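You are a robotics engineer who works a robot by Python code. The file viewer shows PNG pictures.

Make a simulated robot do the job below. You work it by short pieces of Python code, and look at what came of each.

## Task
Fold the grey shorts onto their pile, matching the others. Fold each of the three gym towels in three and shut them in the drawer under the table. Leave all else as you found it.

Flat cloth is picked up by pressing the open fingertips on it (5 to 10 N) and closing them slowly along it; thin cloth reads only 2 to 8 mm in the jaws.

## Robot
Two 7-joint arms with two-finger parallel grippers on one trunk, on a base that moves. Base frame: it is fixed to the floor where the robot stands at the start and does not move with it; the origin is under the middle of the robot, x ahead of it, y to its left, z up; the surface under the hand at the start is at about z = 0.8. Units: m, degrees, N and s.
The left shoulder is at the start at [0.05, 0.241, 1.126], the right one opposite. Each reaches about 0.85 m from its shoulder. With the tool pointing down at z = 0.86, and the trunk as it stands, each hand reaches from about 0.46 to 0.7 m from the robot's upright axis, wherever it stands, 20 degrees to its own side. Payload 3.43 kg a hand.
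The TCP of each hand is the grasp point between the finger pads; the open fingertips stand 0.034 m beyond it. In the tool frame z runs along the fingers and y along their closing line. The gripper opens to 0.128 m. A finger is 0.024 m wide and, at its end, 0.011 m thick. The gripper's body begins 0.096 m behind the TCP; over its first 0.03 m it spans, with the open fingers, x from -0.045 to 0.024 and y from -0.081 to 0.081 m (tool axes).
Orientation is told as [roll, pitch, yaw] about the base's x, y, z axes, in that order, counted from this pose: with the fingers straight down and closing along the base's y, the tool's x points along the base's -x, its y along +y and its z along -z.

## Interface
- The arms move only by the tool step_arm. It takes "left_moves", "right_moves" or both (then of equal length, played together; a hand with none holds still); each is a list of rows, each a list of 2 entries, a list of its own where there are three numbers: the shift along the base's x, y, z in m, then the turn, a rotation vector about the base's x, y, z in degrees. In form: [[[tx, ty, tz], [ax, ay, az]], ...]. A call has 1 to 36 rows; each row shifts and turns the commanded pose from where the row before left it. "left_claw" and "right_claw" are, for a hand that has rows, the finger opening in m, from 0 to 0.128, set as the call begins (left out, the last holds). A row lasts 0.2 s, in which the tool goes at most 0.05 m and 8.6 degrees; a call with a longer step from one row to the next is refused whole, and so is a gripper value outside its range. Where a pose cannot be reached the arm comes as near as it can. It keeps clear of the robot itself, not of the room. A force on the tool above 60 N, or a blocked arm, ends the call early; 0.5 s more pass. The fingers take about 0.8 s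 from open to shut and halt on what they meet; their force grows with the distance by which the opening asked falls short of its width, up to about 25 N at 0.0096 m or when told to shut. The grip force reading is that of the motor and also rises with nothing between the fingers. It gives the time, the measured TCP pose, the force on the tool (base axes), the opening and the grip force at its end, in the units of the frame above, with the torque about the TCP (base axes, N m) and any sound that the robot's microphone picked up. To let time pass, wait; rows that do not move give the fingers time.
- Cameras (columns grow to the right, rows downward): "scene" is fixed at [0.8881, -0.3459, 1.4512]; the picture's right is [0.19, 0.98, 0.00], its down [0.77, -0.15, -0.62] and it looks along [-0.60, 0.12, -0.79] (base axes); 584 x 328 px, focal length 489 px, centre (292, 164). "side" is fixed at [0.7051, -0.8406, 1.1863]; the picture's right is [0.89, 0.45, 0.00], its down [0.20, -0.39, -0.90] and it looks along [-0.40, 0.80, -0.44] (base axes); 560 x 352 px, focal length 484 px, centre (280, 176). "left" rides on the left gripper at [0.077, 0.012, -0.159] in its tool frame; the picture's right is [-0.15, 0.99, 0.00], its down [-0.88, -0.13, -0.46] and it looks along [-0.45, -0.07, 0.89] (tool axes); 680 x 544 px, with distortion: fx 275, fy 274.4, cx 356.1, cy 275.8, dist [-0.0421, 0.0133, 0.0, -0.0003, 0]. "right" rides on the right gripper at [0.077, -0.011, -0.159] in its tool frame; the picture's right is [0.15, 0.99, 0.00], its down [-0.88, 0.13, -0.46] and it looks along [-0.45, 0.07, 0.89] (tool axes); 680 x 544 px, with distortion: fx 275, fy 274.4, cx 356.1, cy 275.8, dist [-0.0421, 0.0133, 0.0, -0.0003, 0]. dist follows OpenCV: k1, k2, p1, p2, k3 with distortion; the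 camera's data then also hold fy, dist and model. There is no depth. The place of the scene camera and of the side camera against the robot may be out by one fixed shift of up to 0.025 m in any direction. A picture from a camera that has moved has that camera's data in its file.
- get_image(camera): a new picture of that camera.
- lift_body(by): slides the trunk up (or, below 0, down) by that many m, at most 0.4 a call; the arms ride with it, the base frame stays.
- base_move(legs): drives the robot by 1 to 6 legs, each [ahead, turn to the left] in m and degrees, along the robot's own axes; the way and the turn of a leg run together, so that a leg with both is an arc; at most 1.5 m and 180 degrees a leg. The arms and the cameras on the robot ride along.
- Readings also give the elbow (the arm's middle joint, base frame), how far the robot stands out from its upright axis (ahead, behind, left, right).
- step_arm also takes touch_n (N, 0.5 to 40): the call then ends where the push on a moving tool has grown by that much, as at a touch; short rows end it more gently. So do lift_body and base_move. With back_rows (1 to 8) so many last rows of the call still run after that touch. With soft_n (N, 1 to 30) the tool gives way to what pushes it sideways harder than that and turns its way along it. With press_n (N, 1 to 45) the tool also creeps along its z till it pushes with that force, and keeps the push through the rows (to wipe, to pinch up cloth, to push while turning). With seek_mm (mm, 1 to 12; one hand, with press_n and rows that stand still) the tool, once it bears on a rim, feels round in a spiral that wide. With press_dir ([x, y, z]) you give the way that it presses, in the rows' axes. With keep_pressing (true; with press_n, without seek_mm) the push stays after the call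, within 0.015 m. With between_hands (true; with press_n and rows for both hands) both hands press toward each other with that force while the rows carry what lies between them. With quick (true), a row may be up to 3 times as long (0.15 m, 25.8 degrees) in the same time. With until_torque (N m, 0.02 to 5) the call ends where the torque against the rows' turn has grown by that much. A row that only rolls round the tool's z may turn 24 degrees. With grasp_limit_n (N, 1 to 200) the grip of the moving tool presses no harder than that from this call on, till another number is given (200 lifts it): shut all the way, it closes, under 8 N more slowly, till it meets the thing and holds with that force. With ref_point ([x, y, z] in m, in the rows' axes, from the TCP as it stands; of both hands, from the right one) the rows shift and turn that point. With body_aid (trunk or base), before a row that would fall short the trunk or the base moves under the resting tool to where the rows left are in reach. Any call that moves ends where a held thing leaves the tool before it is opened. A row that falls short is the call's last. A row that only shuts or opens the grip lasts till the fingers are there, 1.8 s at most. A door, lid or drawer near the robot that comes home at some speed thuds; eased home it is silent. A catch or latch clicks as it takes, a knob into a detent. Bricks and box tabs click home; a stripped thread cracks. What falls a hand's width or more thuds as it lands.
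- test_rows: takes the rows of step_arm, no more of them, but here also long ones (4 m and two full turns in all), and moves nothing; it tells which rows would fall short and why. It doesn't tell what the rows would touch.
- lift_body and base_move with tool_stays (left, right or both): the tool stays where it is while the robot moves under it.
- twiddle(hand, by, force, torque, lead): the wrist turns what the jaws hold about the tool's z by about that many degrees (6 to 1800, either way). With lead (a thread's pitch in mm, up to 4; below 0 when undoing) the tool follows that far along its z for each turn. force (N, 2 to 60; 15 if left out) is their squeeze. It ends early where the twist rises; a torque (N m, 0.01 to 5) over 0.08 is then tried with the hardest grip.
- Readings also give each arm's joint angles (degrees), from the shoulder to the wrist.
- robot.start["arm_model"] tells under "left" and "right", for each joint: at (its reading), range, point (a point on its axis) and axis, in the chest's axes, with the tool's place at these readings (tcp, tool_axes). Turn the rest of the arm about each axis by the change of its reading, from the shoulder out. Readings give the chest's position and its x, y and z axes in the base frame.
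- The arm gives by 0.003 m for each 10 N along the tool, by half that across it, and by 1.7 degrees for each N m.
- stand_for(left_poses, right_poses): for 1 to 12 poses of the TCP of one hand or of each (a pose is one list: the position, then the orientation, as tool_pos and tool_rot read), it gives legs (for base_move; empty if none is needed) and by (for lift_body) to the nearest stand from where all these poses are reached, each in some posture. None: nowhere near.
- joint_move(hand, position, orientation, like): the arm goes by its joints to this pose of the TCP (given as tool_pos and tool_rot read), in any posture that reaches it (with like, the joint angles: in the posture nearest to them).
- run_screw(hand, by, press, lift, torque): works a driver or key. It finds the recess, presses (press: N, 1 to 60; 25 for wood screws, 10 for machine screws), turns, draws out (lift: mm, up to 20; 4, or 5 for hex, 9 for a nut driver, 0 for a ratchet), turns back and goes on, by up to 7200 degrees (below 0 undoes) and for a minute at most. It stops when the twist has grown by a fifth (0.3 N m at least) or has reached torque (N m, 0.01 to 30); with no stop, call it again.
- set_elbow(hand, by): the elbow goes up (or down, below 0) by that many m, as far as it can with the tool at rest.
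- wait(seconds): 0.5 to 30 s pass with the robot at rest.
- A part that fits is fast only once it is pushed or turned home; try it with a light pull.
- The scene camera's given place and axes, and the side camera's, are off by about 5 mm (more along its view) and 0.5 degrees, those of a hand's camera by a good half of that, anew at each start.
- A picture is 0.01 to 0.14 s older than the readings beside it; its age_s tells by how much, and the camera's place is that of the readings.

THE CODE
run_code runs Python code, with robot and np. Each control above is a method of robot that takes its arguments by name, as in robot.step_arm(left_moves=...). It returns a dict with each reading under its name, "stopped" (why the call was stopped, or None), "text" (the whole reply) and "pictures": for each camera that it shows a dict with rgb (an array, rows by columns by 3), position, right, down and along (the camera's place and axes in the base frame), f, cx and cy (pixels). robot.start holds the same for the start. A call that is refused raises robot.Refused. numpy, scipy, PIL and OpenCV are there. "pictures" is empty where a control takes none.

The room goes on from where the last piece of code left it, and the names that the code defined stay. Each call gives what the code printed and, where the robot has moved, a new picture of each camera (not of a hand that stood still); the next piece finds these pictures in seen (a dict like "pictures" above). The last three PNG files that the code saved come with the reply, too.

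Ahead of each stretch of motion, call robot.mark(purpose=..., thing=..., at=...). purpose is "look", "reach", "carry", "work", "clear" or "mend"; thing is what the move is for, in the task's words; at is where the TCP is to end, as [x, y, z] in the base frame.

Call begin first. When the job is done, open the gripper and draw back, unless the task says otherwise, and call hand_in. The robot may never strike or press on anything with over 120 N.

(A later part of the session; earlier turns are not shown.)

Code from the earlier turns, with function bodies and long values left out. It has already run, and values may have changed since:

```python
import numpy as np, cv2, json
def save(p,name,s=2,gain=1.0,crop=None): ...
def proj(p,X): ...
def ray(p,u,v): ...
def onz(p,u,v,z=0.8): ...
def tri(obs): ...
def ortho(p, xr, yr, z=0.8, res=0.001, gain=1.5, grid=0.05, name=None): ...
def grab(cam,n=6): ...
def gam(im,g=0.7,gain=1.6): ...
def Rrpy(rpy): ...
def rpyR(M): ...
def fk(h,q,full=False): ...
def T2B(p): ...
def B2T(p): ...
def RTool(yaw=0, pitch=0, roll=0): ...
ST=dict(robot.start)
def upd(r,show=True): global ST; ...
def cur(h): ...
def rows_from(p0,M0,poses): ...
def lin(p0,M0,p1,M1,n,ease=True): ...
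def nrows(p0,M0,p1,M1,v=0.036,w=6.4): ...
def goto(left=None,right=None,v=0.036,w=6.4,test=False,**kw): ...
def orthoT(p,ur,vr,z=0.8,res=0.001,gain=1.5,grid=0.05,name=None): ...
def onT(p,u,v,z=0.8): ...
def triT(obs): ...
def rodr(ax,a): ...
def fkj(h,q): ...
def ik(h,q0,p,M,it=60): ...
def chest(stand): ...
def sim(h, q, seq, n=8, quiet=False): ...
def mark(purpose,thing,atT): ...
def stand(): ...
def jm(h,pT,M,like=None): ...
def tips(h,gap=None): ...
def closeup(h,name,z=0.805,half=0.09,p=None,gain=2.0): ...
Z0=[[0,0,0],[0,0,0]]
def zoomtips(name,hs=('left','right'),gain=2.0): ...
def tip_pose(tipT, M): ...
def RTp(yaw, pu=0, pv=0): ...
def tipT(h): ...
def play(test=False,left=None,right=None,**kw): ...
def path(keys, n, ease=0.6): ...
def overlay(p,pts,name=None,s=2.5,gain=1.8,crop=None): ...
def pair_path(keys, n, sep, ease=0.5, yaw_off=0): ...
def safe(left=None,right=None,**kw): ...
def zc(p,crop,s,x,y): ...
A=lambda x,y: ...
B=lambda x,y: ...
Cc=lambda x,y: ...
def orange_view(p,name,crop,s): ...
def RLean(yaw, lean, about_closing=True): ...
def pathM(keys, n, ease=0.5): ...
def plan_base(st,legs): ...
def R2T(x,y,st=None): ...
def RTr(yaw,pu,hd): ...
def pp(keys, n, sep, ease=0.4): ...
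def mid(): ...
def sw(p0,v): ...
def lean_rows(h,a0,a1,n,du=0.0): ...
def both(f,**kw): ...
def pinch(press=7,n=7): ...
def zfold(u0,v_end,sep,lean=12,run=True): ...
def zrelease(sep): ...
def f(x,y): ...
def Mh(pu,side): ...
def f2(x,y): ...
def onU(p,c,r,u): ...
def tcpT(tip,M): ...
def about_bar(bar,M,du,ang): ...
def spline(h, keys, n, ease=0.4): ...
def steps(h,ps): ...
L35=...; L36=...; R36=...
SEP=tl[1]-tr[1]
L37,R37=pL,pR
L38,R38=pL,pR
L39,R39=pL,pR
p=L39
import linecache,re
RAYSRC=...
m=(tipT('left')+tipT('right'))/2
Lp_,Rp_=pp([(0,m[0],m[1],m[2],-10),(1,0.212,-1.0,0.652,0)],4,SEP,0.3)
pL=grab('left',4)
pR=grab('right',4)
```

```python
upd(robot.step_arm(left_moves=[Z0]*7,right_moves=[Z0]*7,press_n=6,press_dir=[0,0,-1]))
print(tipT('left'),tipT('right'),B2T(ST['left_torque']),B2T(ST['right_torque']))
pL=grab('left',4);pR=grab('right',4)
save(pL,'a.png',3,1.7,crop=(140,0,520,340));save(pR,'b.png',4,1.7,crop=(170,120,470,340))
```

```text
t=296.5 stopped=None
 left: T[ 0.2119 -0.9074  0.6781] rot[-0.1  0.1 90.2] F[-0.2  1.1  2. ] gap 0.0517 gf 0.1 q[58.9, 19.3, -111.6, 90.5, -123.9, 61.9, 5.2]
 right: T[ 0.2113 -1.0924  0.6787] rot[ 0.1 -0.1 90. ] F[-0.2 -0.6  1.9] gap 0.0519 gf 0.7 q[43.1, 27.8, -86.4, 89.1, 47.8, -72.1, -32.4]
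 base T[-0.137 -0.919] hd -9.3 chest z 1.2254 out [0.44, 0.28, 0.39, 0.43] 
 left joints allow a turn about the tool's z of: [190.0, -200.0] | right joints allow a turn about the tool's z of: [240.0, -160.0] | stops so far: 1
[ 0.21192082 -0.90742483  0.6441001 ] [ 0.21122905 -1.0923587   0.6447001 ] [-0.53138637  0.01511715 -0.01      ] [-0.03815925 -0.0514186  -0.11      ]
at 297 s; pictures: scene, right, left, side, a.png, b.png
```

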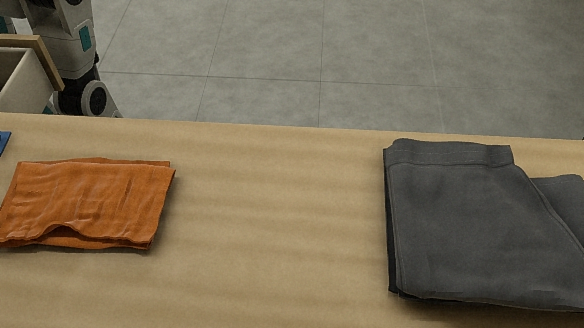

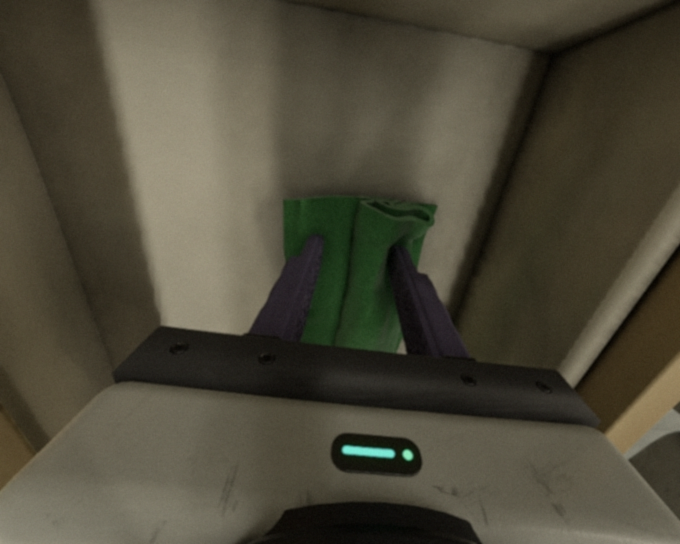

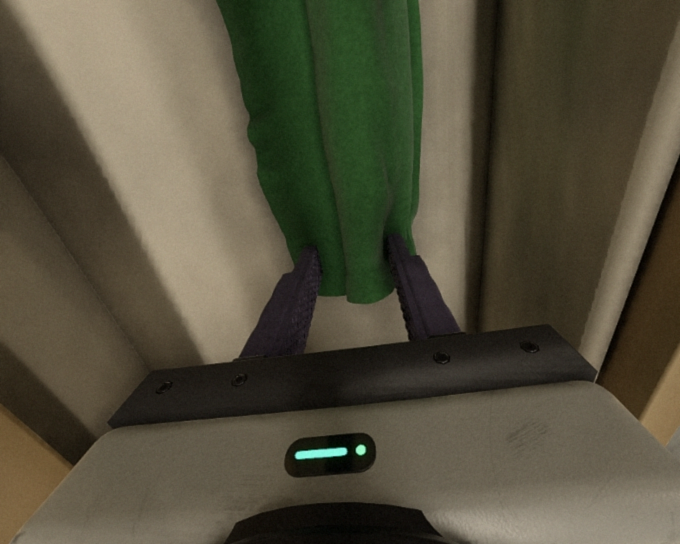

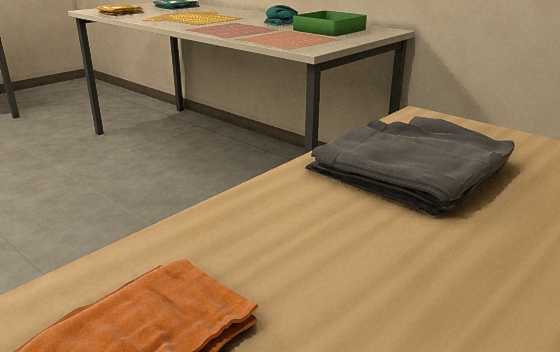

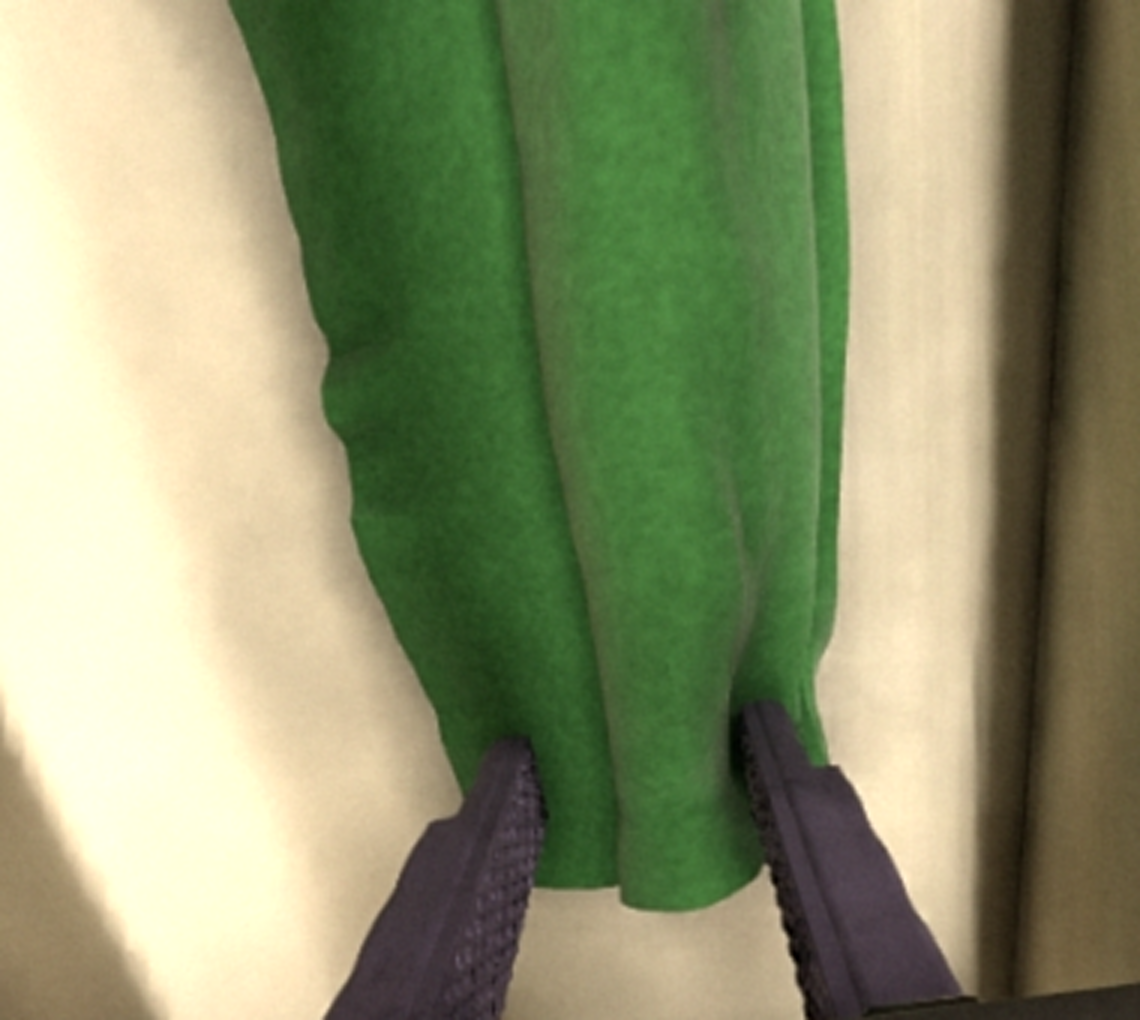

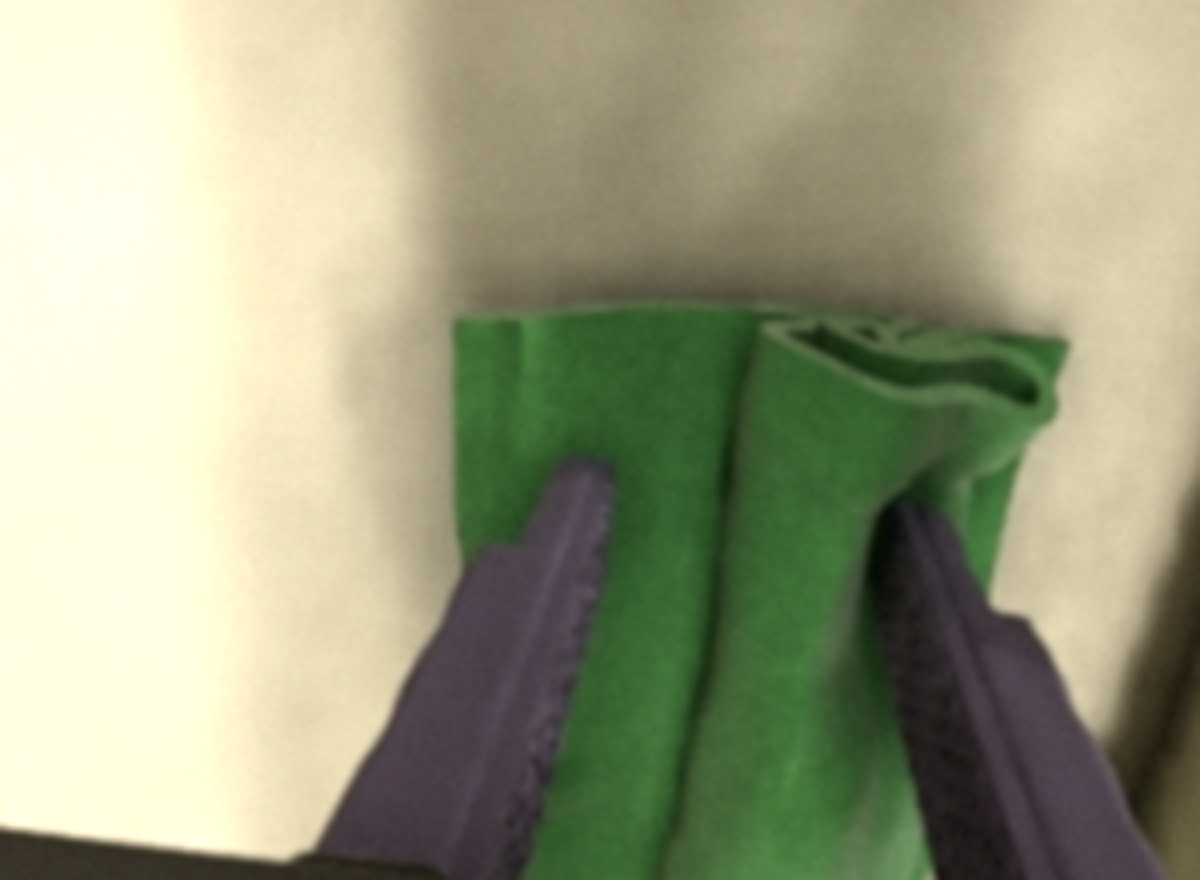

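```python
upd(robot.step_arm(left_moves=[Z0]*8,right_moves=[Z0]*8,press_n=6.5,press_dir=[0,0,-1]))
print(tipT('left'),tipT('right'),B2T(ST['left_torque']),B2T(ST['right_torque']))
pL=grab('left',4);pR=grab('right',4)
save(pL,'a.png',3,1.7,crop=(140,0,520,340));save(pR,'b.png',4,1.7,crop=(170,120,470,340))
```

```text
t=298.4 stopped=None
 left: T[ 0.2116 -0.9079  0.674 ] rot[ 0.   0.2 90.2] F[ 0.7 -0.6  7.1] gap 0.0517 gf 0.0 q[58.5, 19.1, -111.6, 89.6, -124.0, 61.4, 4.8]
 right: T[ 0.2116 -1.0925  0.6732] rot[ 0.1 -0.2 90. ] F[-0.5  0.2  5.5] gap 0.0519 gf 0.5 q[42.8, 27.4, -86.5, 87.9, 47.7, -71.3, -33.0]
 base T[-0.137 -0.919] hd -9.3 chest z 1.2255 out [0.44, 0.28, 0.39, 0.43] 
 left joints allow a turn about the tool's z of: [190.0, -200.0] | right joints allow a turn about the tool's z of: [240.0, -160.0] | stops so far: 1
[ 0.21157675 -0.90797305  0.64000021] [ 0.21157015 -1.09241633  0.63920026] [-0.12628737  0.20457639  0.05      ] [ 0.06664848  0.10028948 -0.3       ]
at 298 s; pictures: scene, right, left, side, a.png, b.png
```

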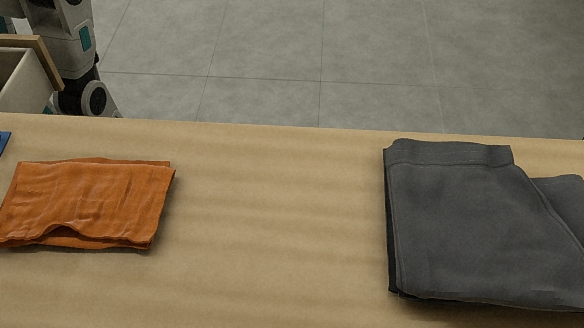

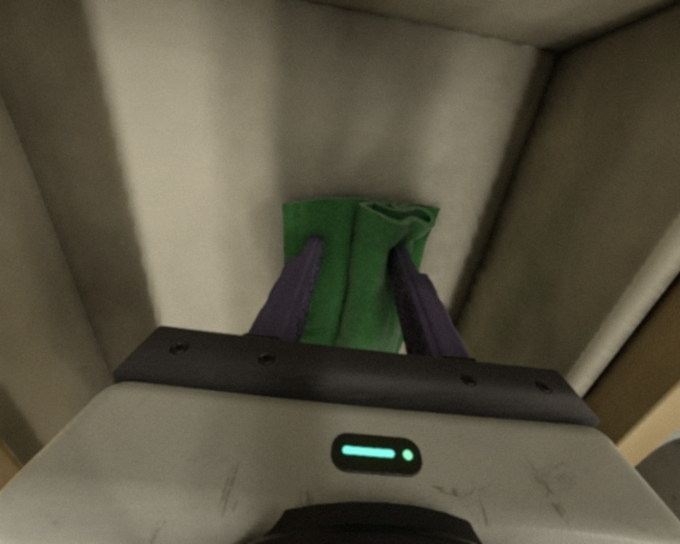

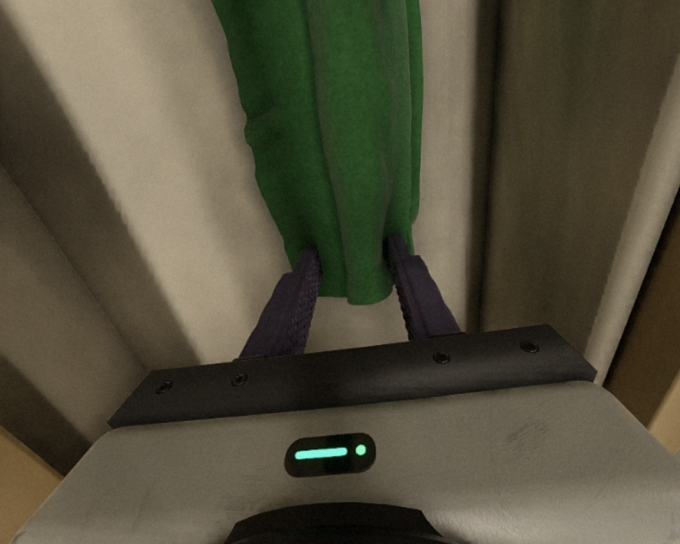

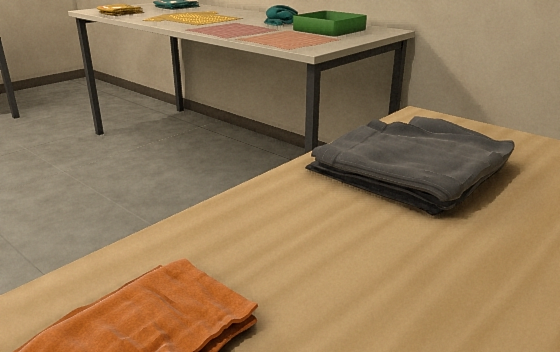

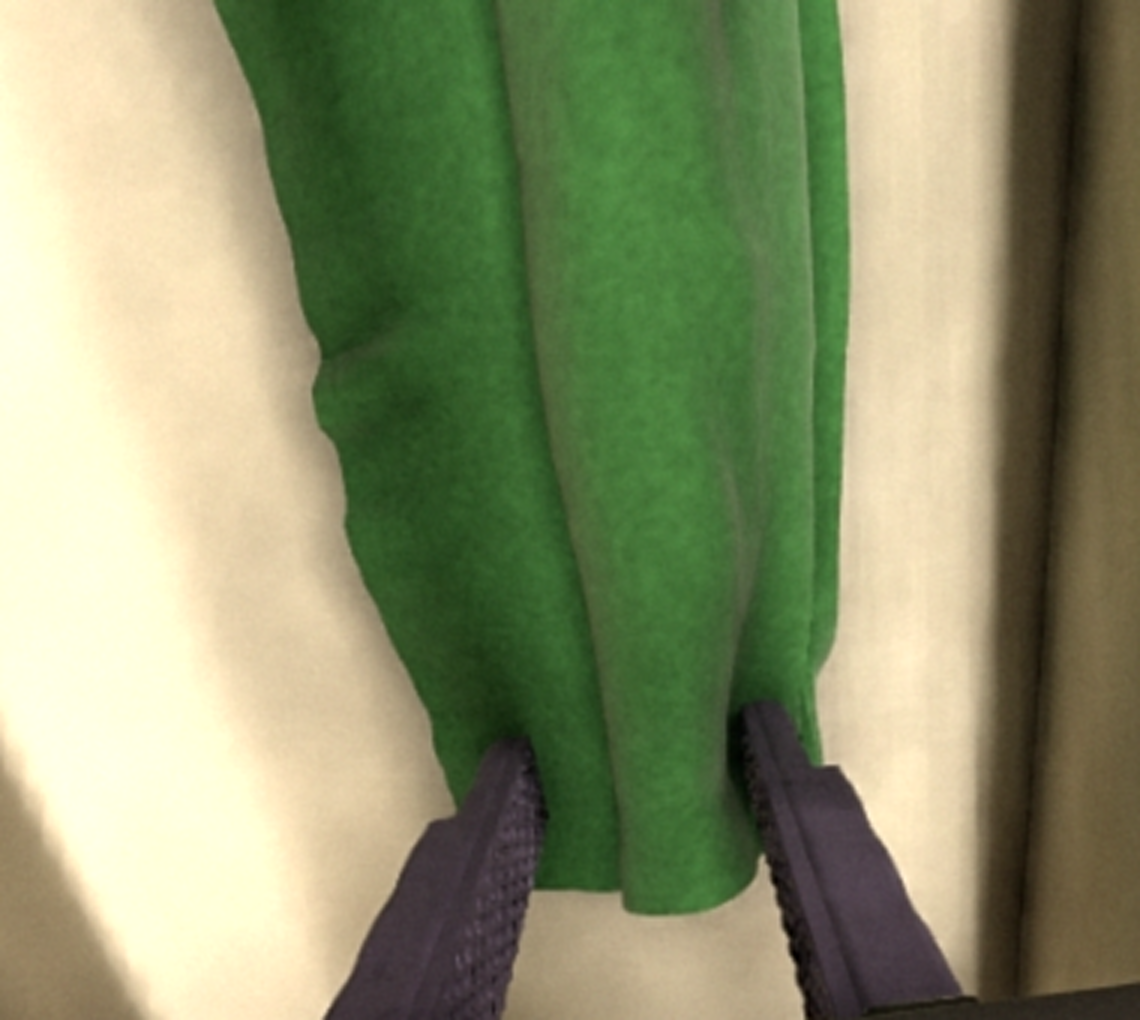

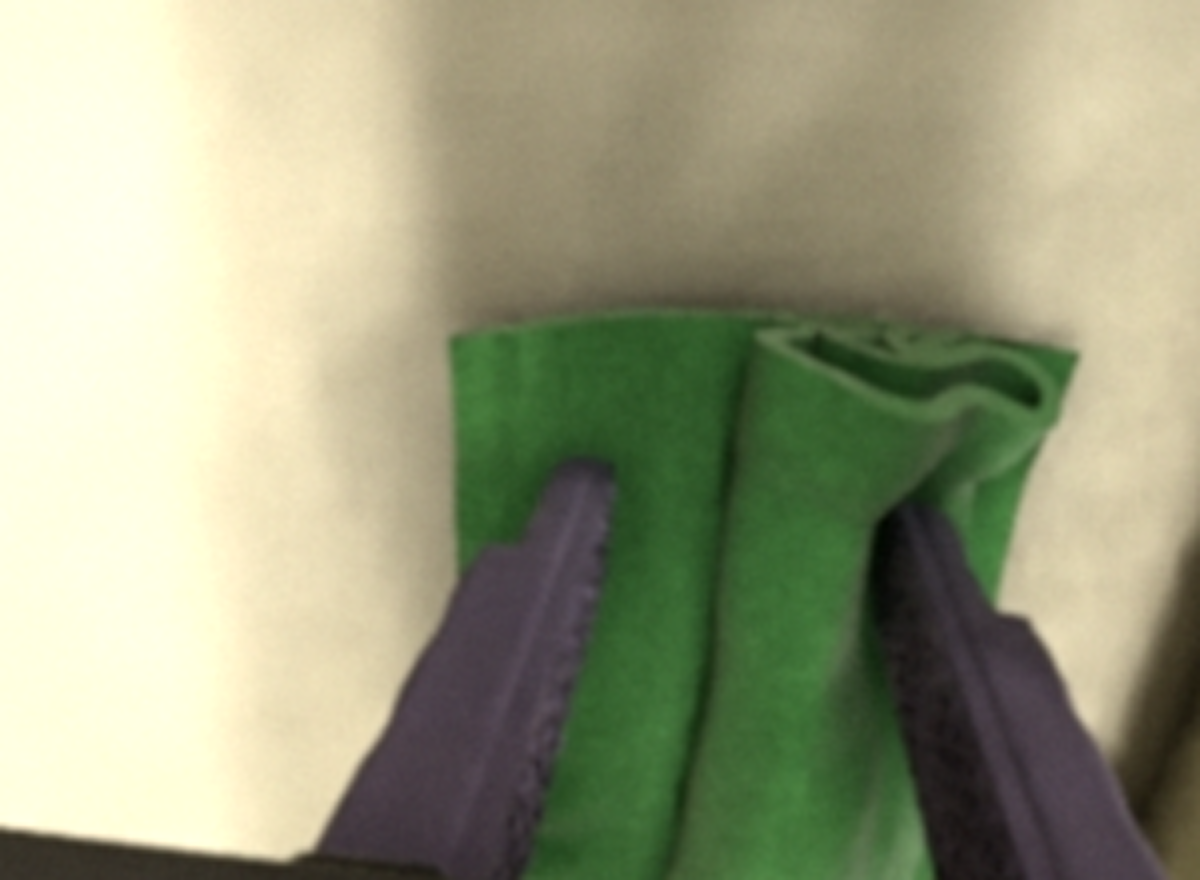

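```python
def sh(du,dv=0,dz=0): return [[float(x) for x in T2B([du,dv,dz])],[0,0,0]]
rows=[sh(0.006),sh(0.006),Z0]
upd(robot.step_arm(left_moves=rows,right_moves=rows,press_n=6.5,press_dir=[0,0,-1],left_claw=0.086,right_claw=0.086))
print(tipT('left'),tipT('right'))
pL=grab('left',4);pR=grab('right',4)
save(pL,'a.png',3,1.7,crop=(140,0,520,340));save(pR,'b.png',4,1.7,crop=(190,120,490,340))
```

```text
t=299.3 stopped=None
 left: T[ 0.2239 -0.9071  0.6714] rot[-0.1  0.  90.2] F[-1.9  1.4  4.5] gap 0.0859 gf 0.1 q[58.6, 18.7, -111.2, 87.1, -122.6, 60.8, 2.5]
 right: T[ 0.2235 -1.0924  0.6713] rot[-0.1  0.2 90. ] F[-0.4 -0.8  2.7] gap 0.0861 gf 0.4 q[43.4, 25.9, -86.2, 85.1, 48.2, -71.1, -34.3]
 base T[-0.137 -0.919] hd -9.3 chest z 1.2254 out [0.45, 0.28, 0.39, 0.42] 
 left joints allow a turn about the tool's z of: [190.0, -200.0] | right joints allow a turn about the tool's z of: [250.0, -150.0] | stops so far: 1
[ 0.22394793 -0.90709228  0.63740005] [ 0.22354801 -1.09252822  0.63730026]
at 299 s; pictures: scene, right, left, side, a.png, b.png
```

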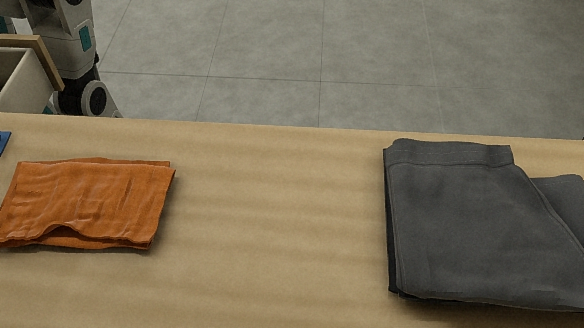

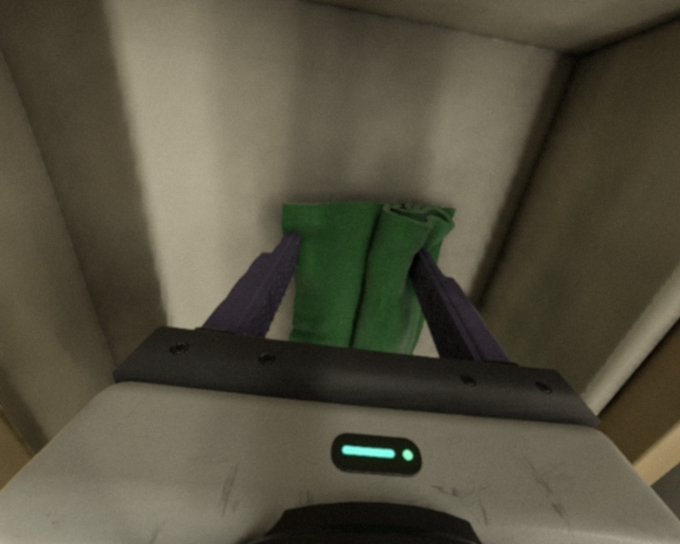

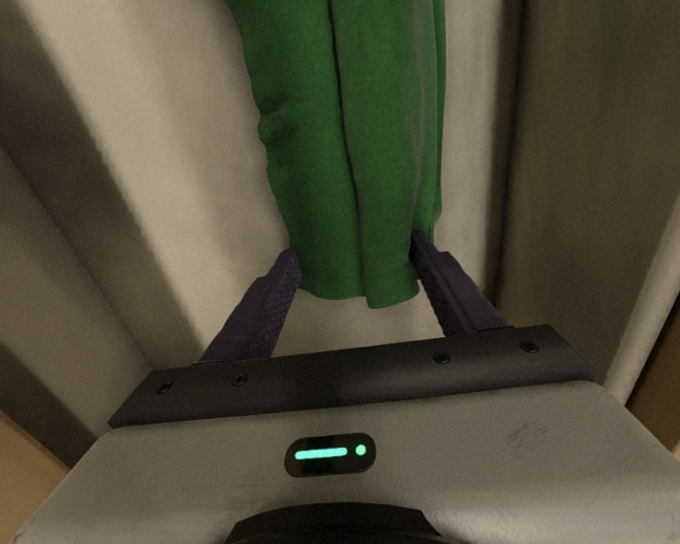

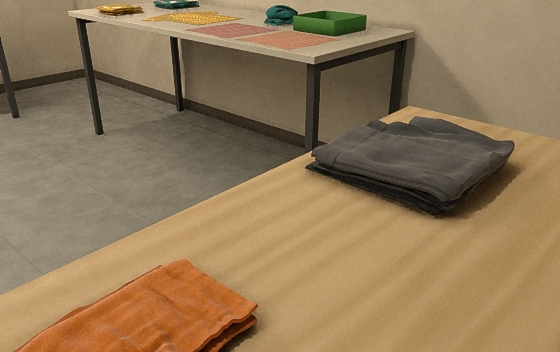

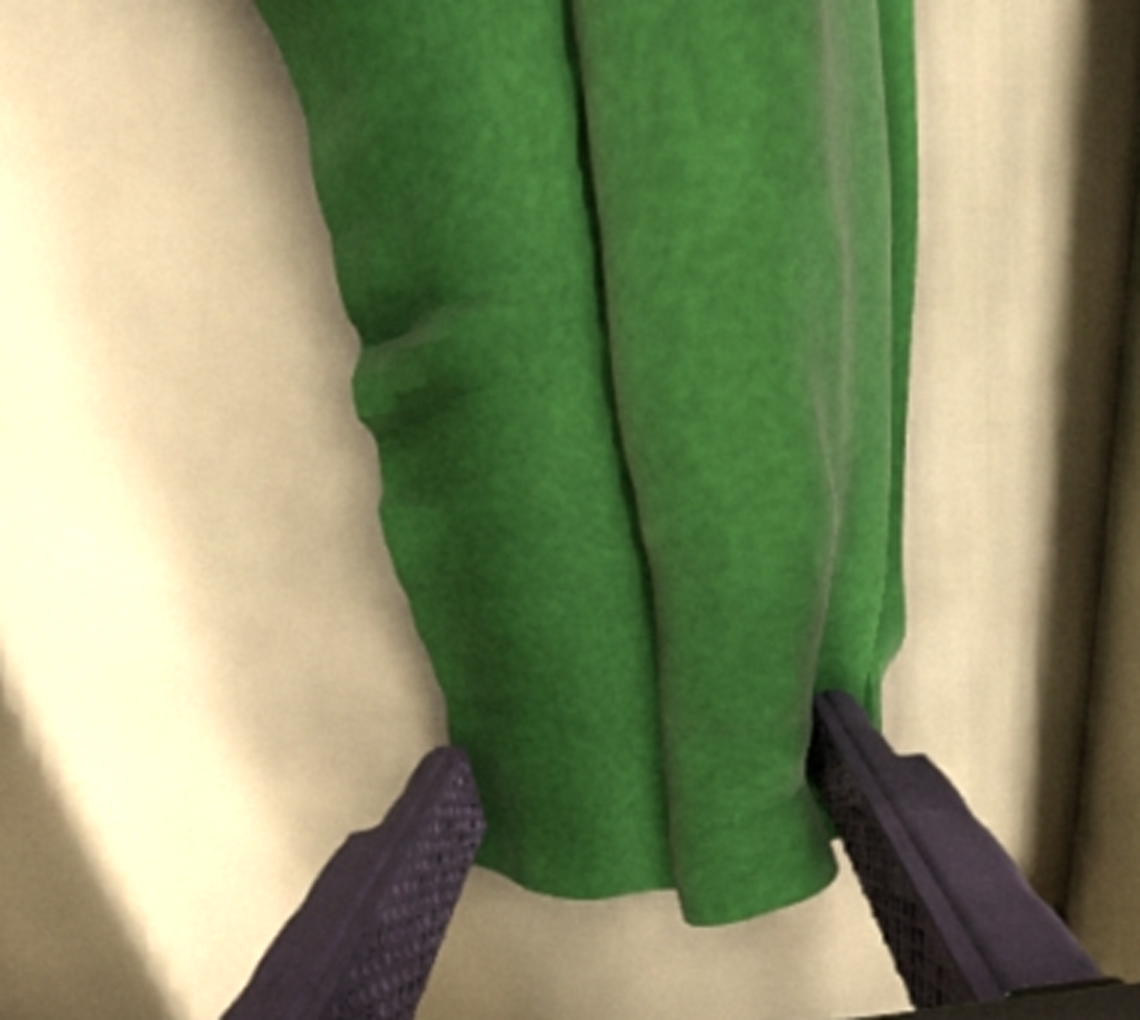

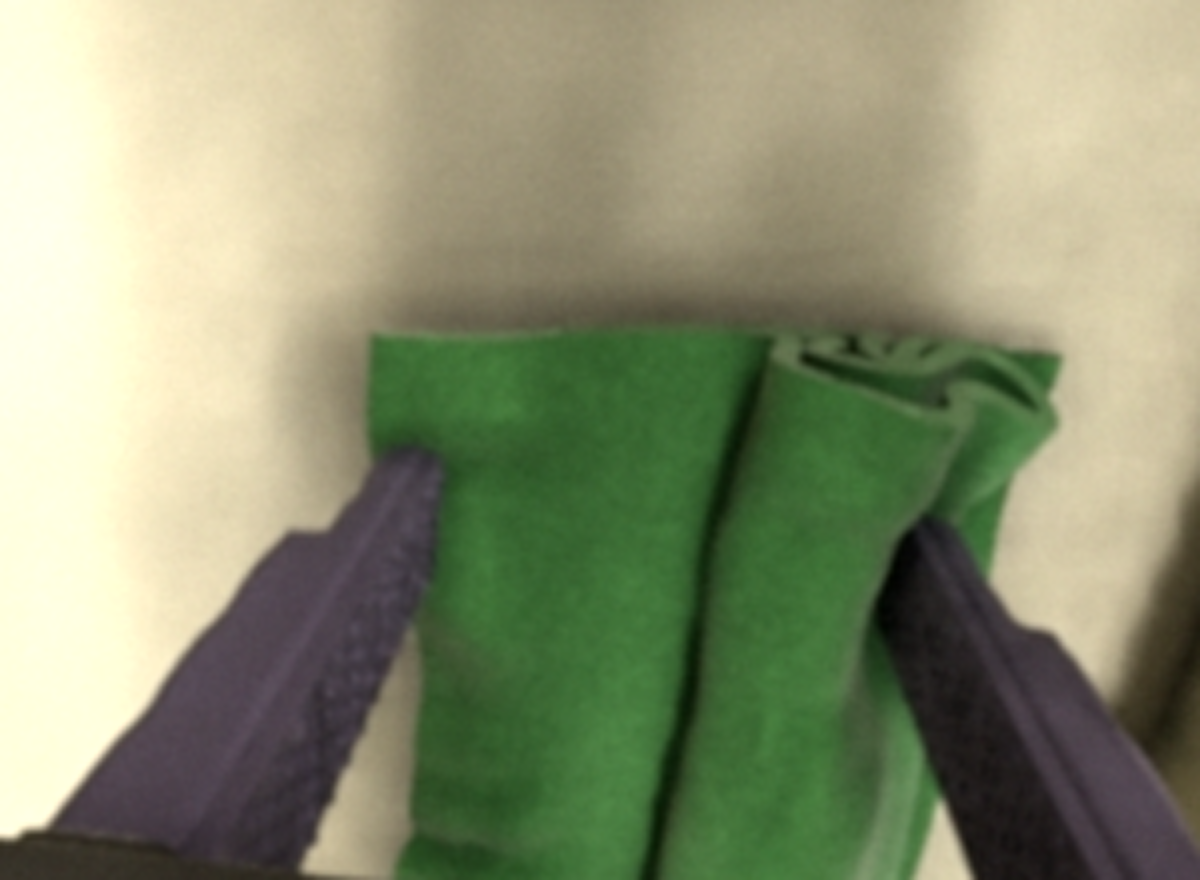

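```python
m=(tipT('left')+tipT('right'))/2
mark('mend','green towel',[0.23,-1.0,0.672])
Lp_,Rp_=pp([(0,m[0],m[1],m[2],0),(1,0.2235,-1.0,0.652,0)],2,SEP,0.0)
r=safe(left=Lp_,right=Rp_)
Lp_,Rp_=pp([(0,0.2235,-1.0,0.652,0),(0.6,0.209,-1.0,0.652,-6),(1,0.208,-1.0,0.644,-7)],5,SEP,0.0)
r=safe(left=Lp_,right=Rp_,left_claw=0.054,right_claw=0.054)
print(B2T(ST['left_torque']),B2T(ST['right_torque']))
upd(robot.step_arm(left_moves=[Z0]*9,right_moves=[Z0]*9,press_n=7,press_dir=[0,0,-1]))
print(tipT('left'),tipT('right'),B2T(ST['left_torque']),B2T(ST['right_torque']))
pL=grab('left',4);pR=grab('right',4)
save(pL,'a.png',3,1.7,crop=(140,0,520,340));save(pR,'b.png',4,1.7,crop=(190,120,490,340))
```

```text
t=300.2 stopped=None
 left: T[ 0.2239 -0.9073  0.6851] rot[-0.4 -0.1 90.2] F[-1.1 -1.1 -0.8] gap 0.0857 gf 0.1 q[60.0, 19.6, -110.8, 90.0, -122.6, 62.4, 3.6]
 right: T[ 0.2234 -1.0929  0.685 ] rot[-0.1 -0.3 90. ] F[ 0.5 -1.  -0.8] gap 0.0859 gf 0.0 q[44.1, 27.2, -85.5, 88.0, 49.0, -72.6, -33.8]
 base T[-0.137 -0.919] hd -9.3 chest z 1.2254 out [0.45, 0.28, 0.4, 0.43] 
 left joints allow a turn about the tool's z of: [190.0, -200.0] | right joints allow a turn about the tool's z of: [250.0, -150.0] | stops so far: 1
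t=301.7 stopped=None
 left: T[ 0.2114 -0.9077  0.678 ] rot[ 7.1 -0.1 89.7] F[-1.9  0.   0.8] gap 0.0528 gf 0.2 q[58.8, 18.8, -109.0, 85.0, -112.7, 62.0, -5.5]
 right: T[ 0.2123 -1.0918  0.6781] rot[ 7.   0.1 90.1] F[ 1.  -0.6  0.9] gap 0.053 gf 0.1 q[44.5, 24.3, -84.9, 82.1, 55.5, -75.9, -38.3]
 base T[-0.137 -0.919] hd -9.3 chest z 1.2254 out [0.45, 0.28, 0.39, 0.42] 
 left joints allow a turn about the tool's z of: [170.0, -210.0] | right joints allow a turn about the tool's z of: [250.0, -140.0] | stops so far: 1
[-0.19786217 -0.46577952 -0.06      ] [ 0.03098057  0.23566969 -0.17      ]
t=303.8 stopped=None
 left: T[ 0.2121 -0.9082  0.6709] rot[ 6.8 -0.1 89.7] F[-1.7  0.7  5.3] gap 0.0526 gf 0.0 q[58.0, 18.2, -109.2, 83.4, -113.2, 61.2, -5.9]
 right: T[ 0.2129 -1.0922  0.6708] rot[ 6.9  0.1 90.1] F[ 0.3 -0.2  5.6] gap 0.0528 gf 0.1 q[44.1, 23.7, -85.0, 80.5, 55.3, -74.9, -39.1]
 base T[-0.137 -0.919] hd -9.3 chest z 1.2254 out [0.46, 0.28, 0.39, 0.41] 
 left joints allow a turn about the tool's z of: [170.0, -210.0] | right joints allow a turn about the tool's z of: [250.0, -140.0] | stops so far: 1
[ 0.20806529 -0.90815315  0.63713922] [ 0.20880192 -1.09226704  0.6370463 ] [-0.31645006 -0.48668199 -0.04      ] [ 0.12414775  0.15680349 -0.11      ]
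at 304 s; pictures: scene, right, left, side, a.png, b.png
```

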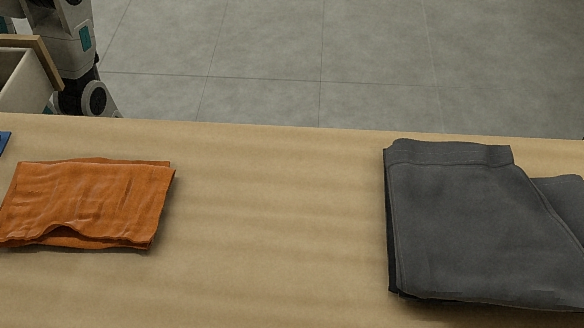

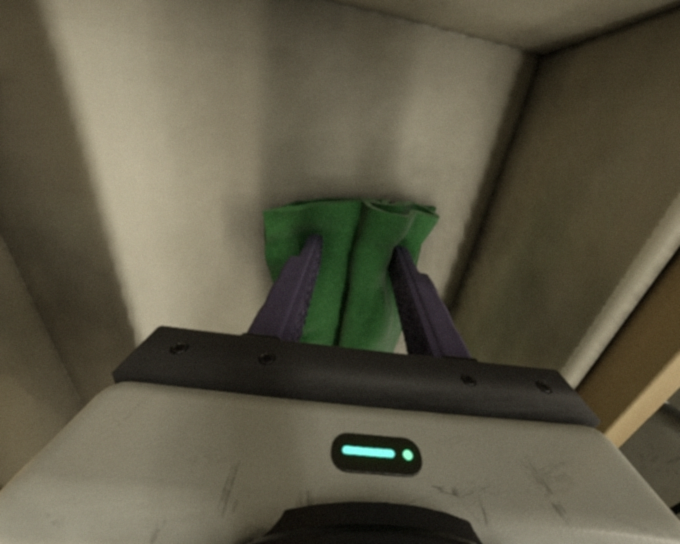

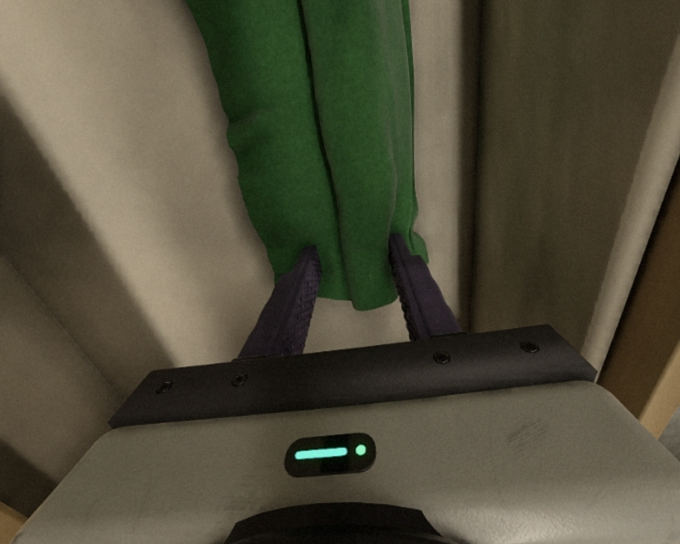

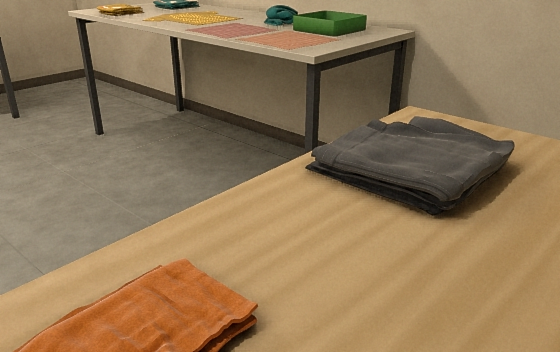

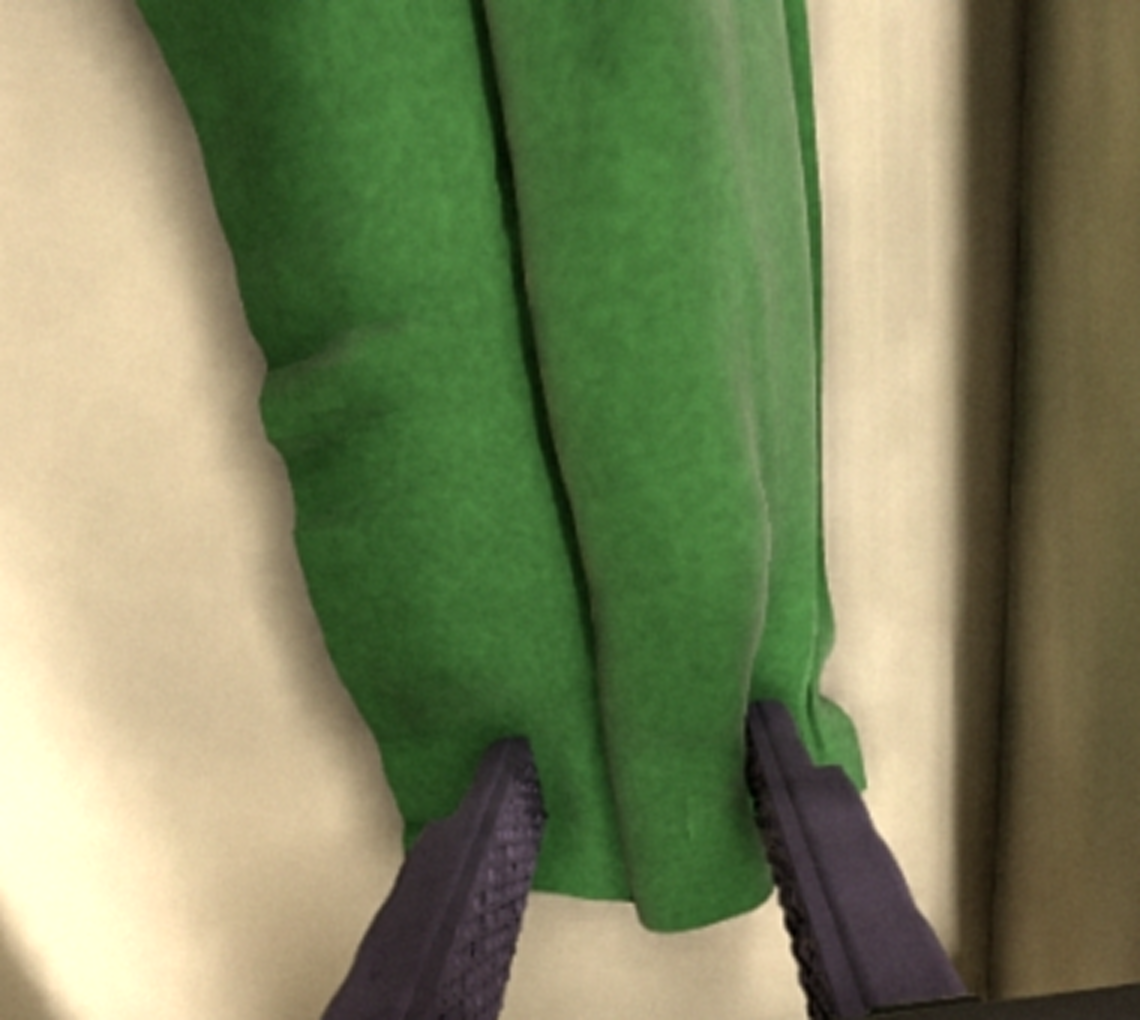

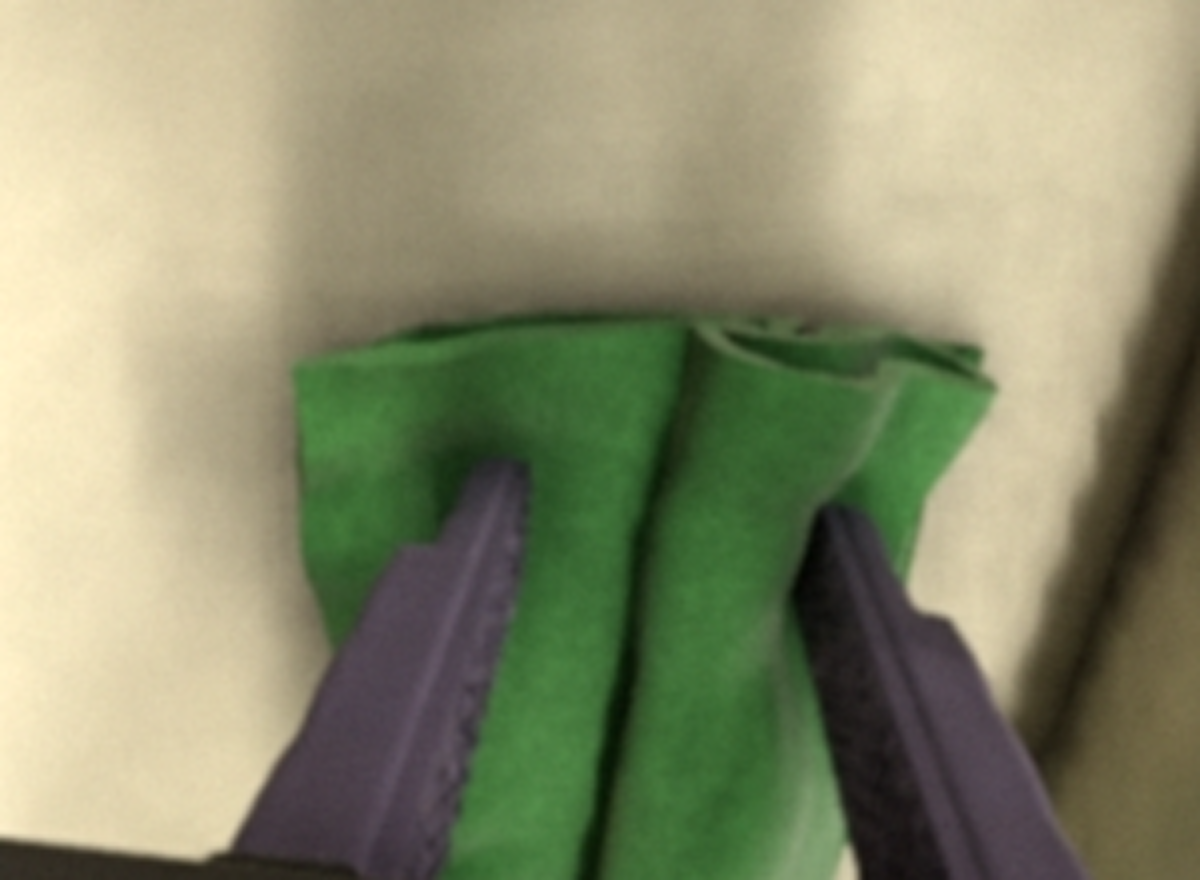

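```python
rows=[sh(0.006),sh(0.006),Z0]
upd(robot.step_arm(left_moves=rows,right_moves=rows,press_n=7,press_dir=[0,0,-1],left_claw=0.082,right_claw=0.082))
print(tipT('left'),tipT('right'))
pL=grab('left',4);pR=grab('right',4)
save(pL,'a.png',3,1.7,crop=(140,0,520,340));save(pR,'b.png',4,1.7,crop=(190,120,490,340))
```

```text
t=304.7 stopped=None
 left: T[ 0.2231 -0.9089  0.6715] rot[ 6.9  0.2 89.6] F[-3.   0.3  9. ] gap 0.0809 gf 0.0 q[58.3, 18.0, -108.5, 81.5, -111.7, 61.0, -8.4]
 right: T[ 0.2244 -1.0921  0.6707] rot[ 6.5  0.1 90.1] F[-2.4 -0.3  7.5] gap 0.0811 gf 0.0 q[44.7, 22.5, -84.5, 78.0, 55.7, -74.6, -40.6]
 base T[-0.137 -0.919] hd -9.3 chest z 1.2253 out [0.46, 0.28, 0.39, 0.41] 
 left joints allow a turn about the tool's z of: [160.0, -210.0] | right joints allow a turn about the tool's z of: [250.0, -140.0] | stops so far: 1
[ 0.21905038 -0.90903182  0.63774646] [ 0.22058144 -1.09212101  0.63691861]
at 305 s; pictures: scene, right, left, side, a.png, b.png
```

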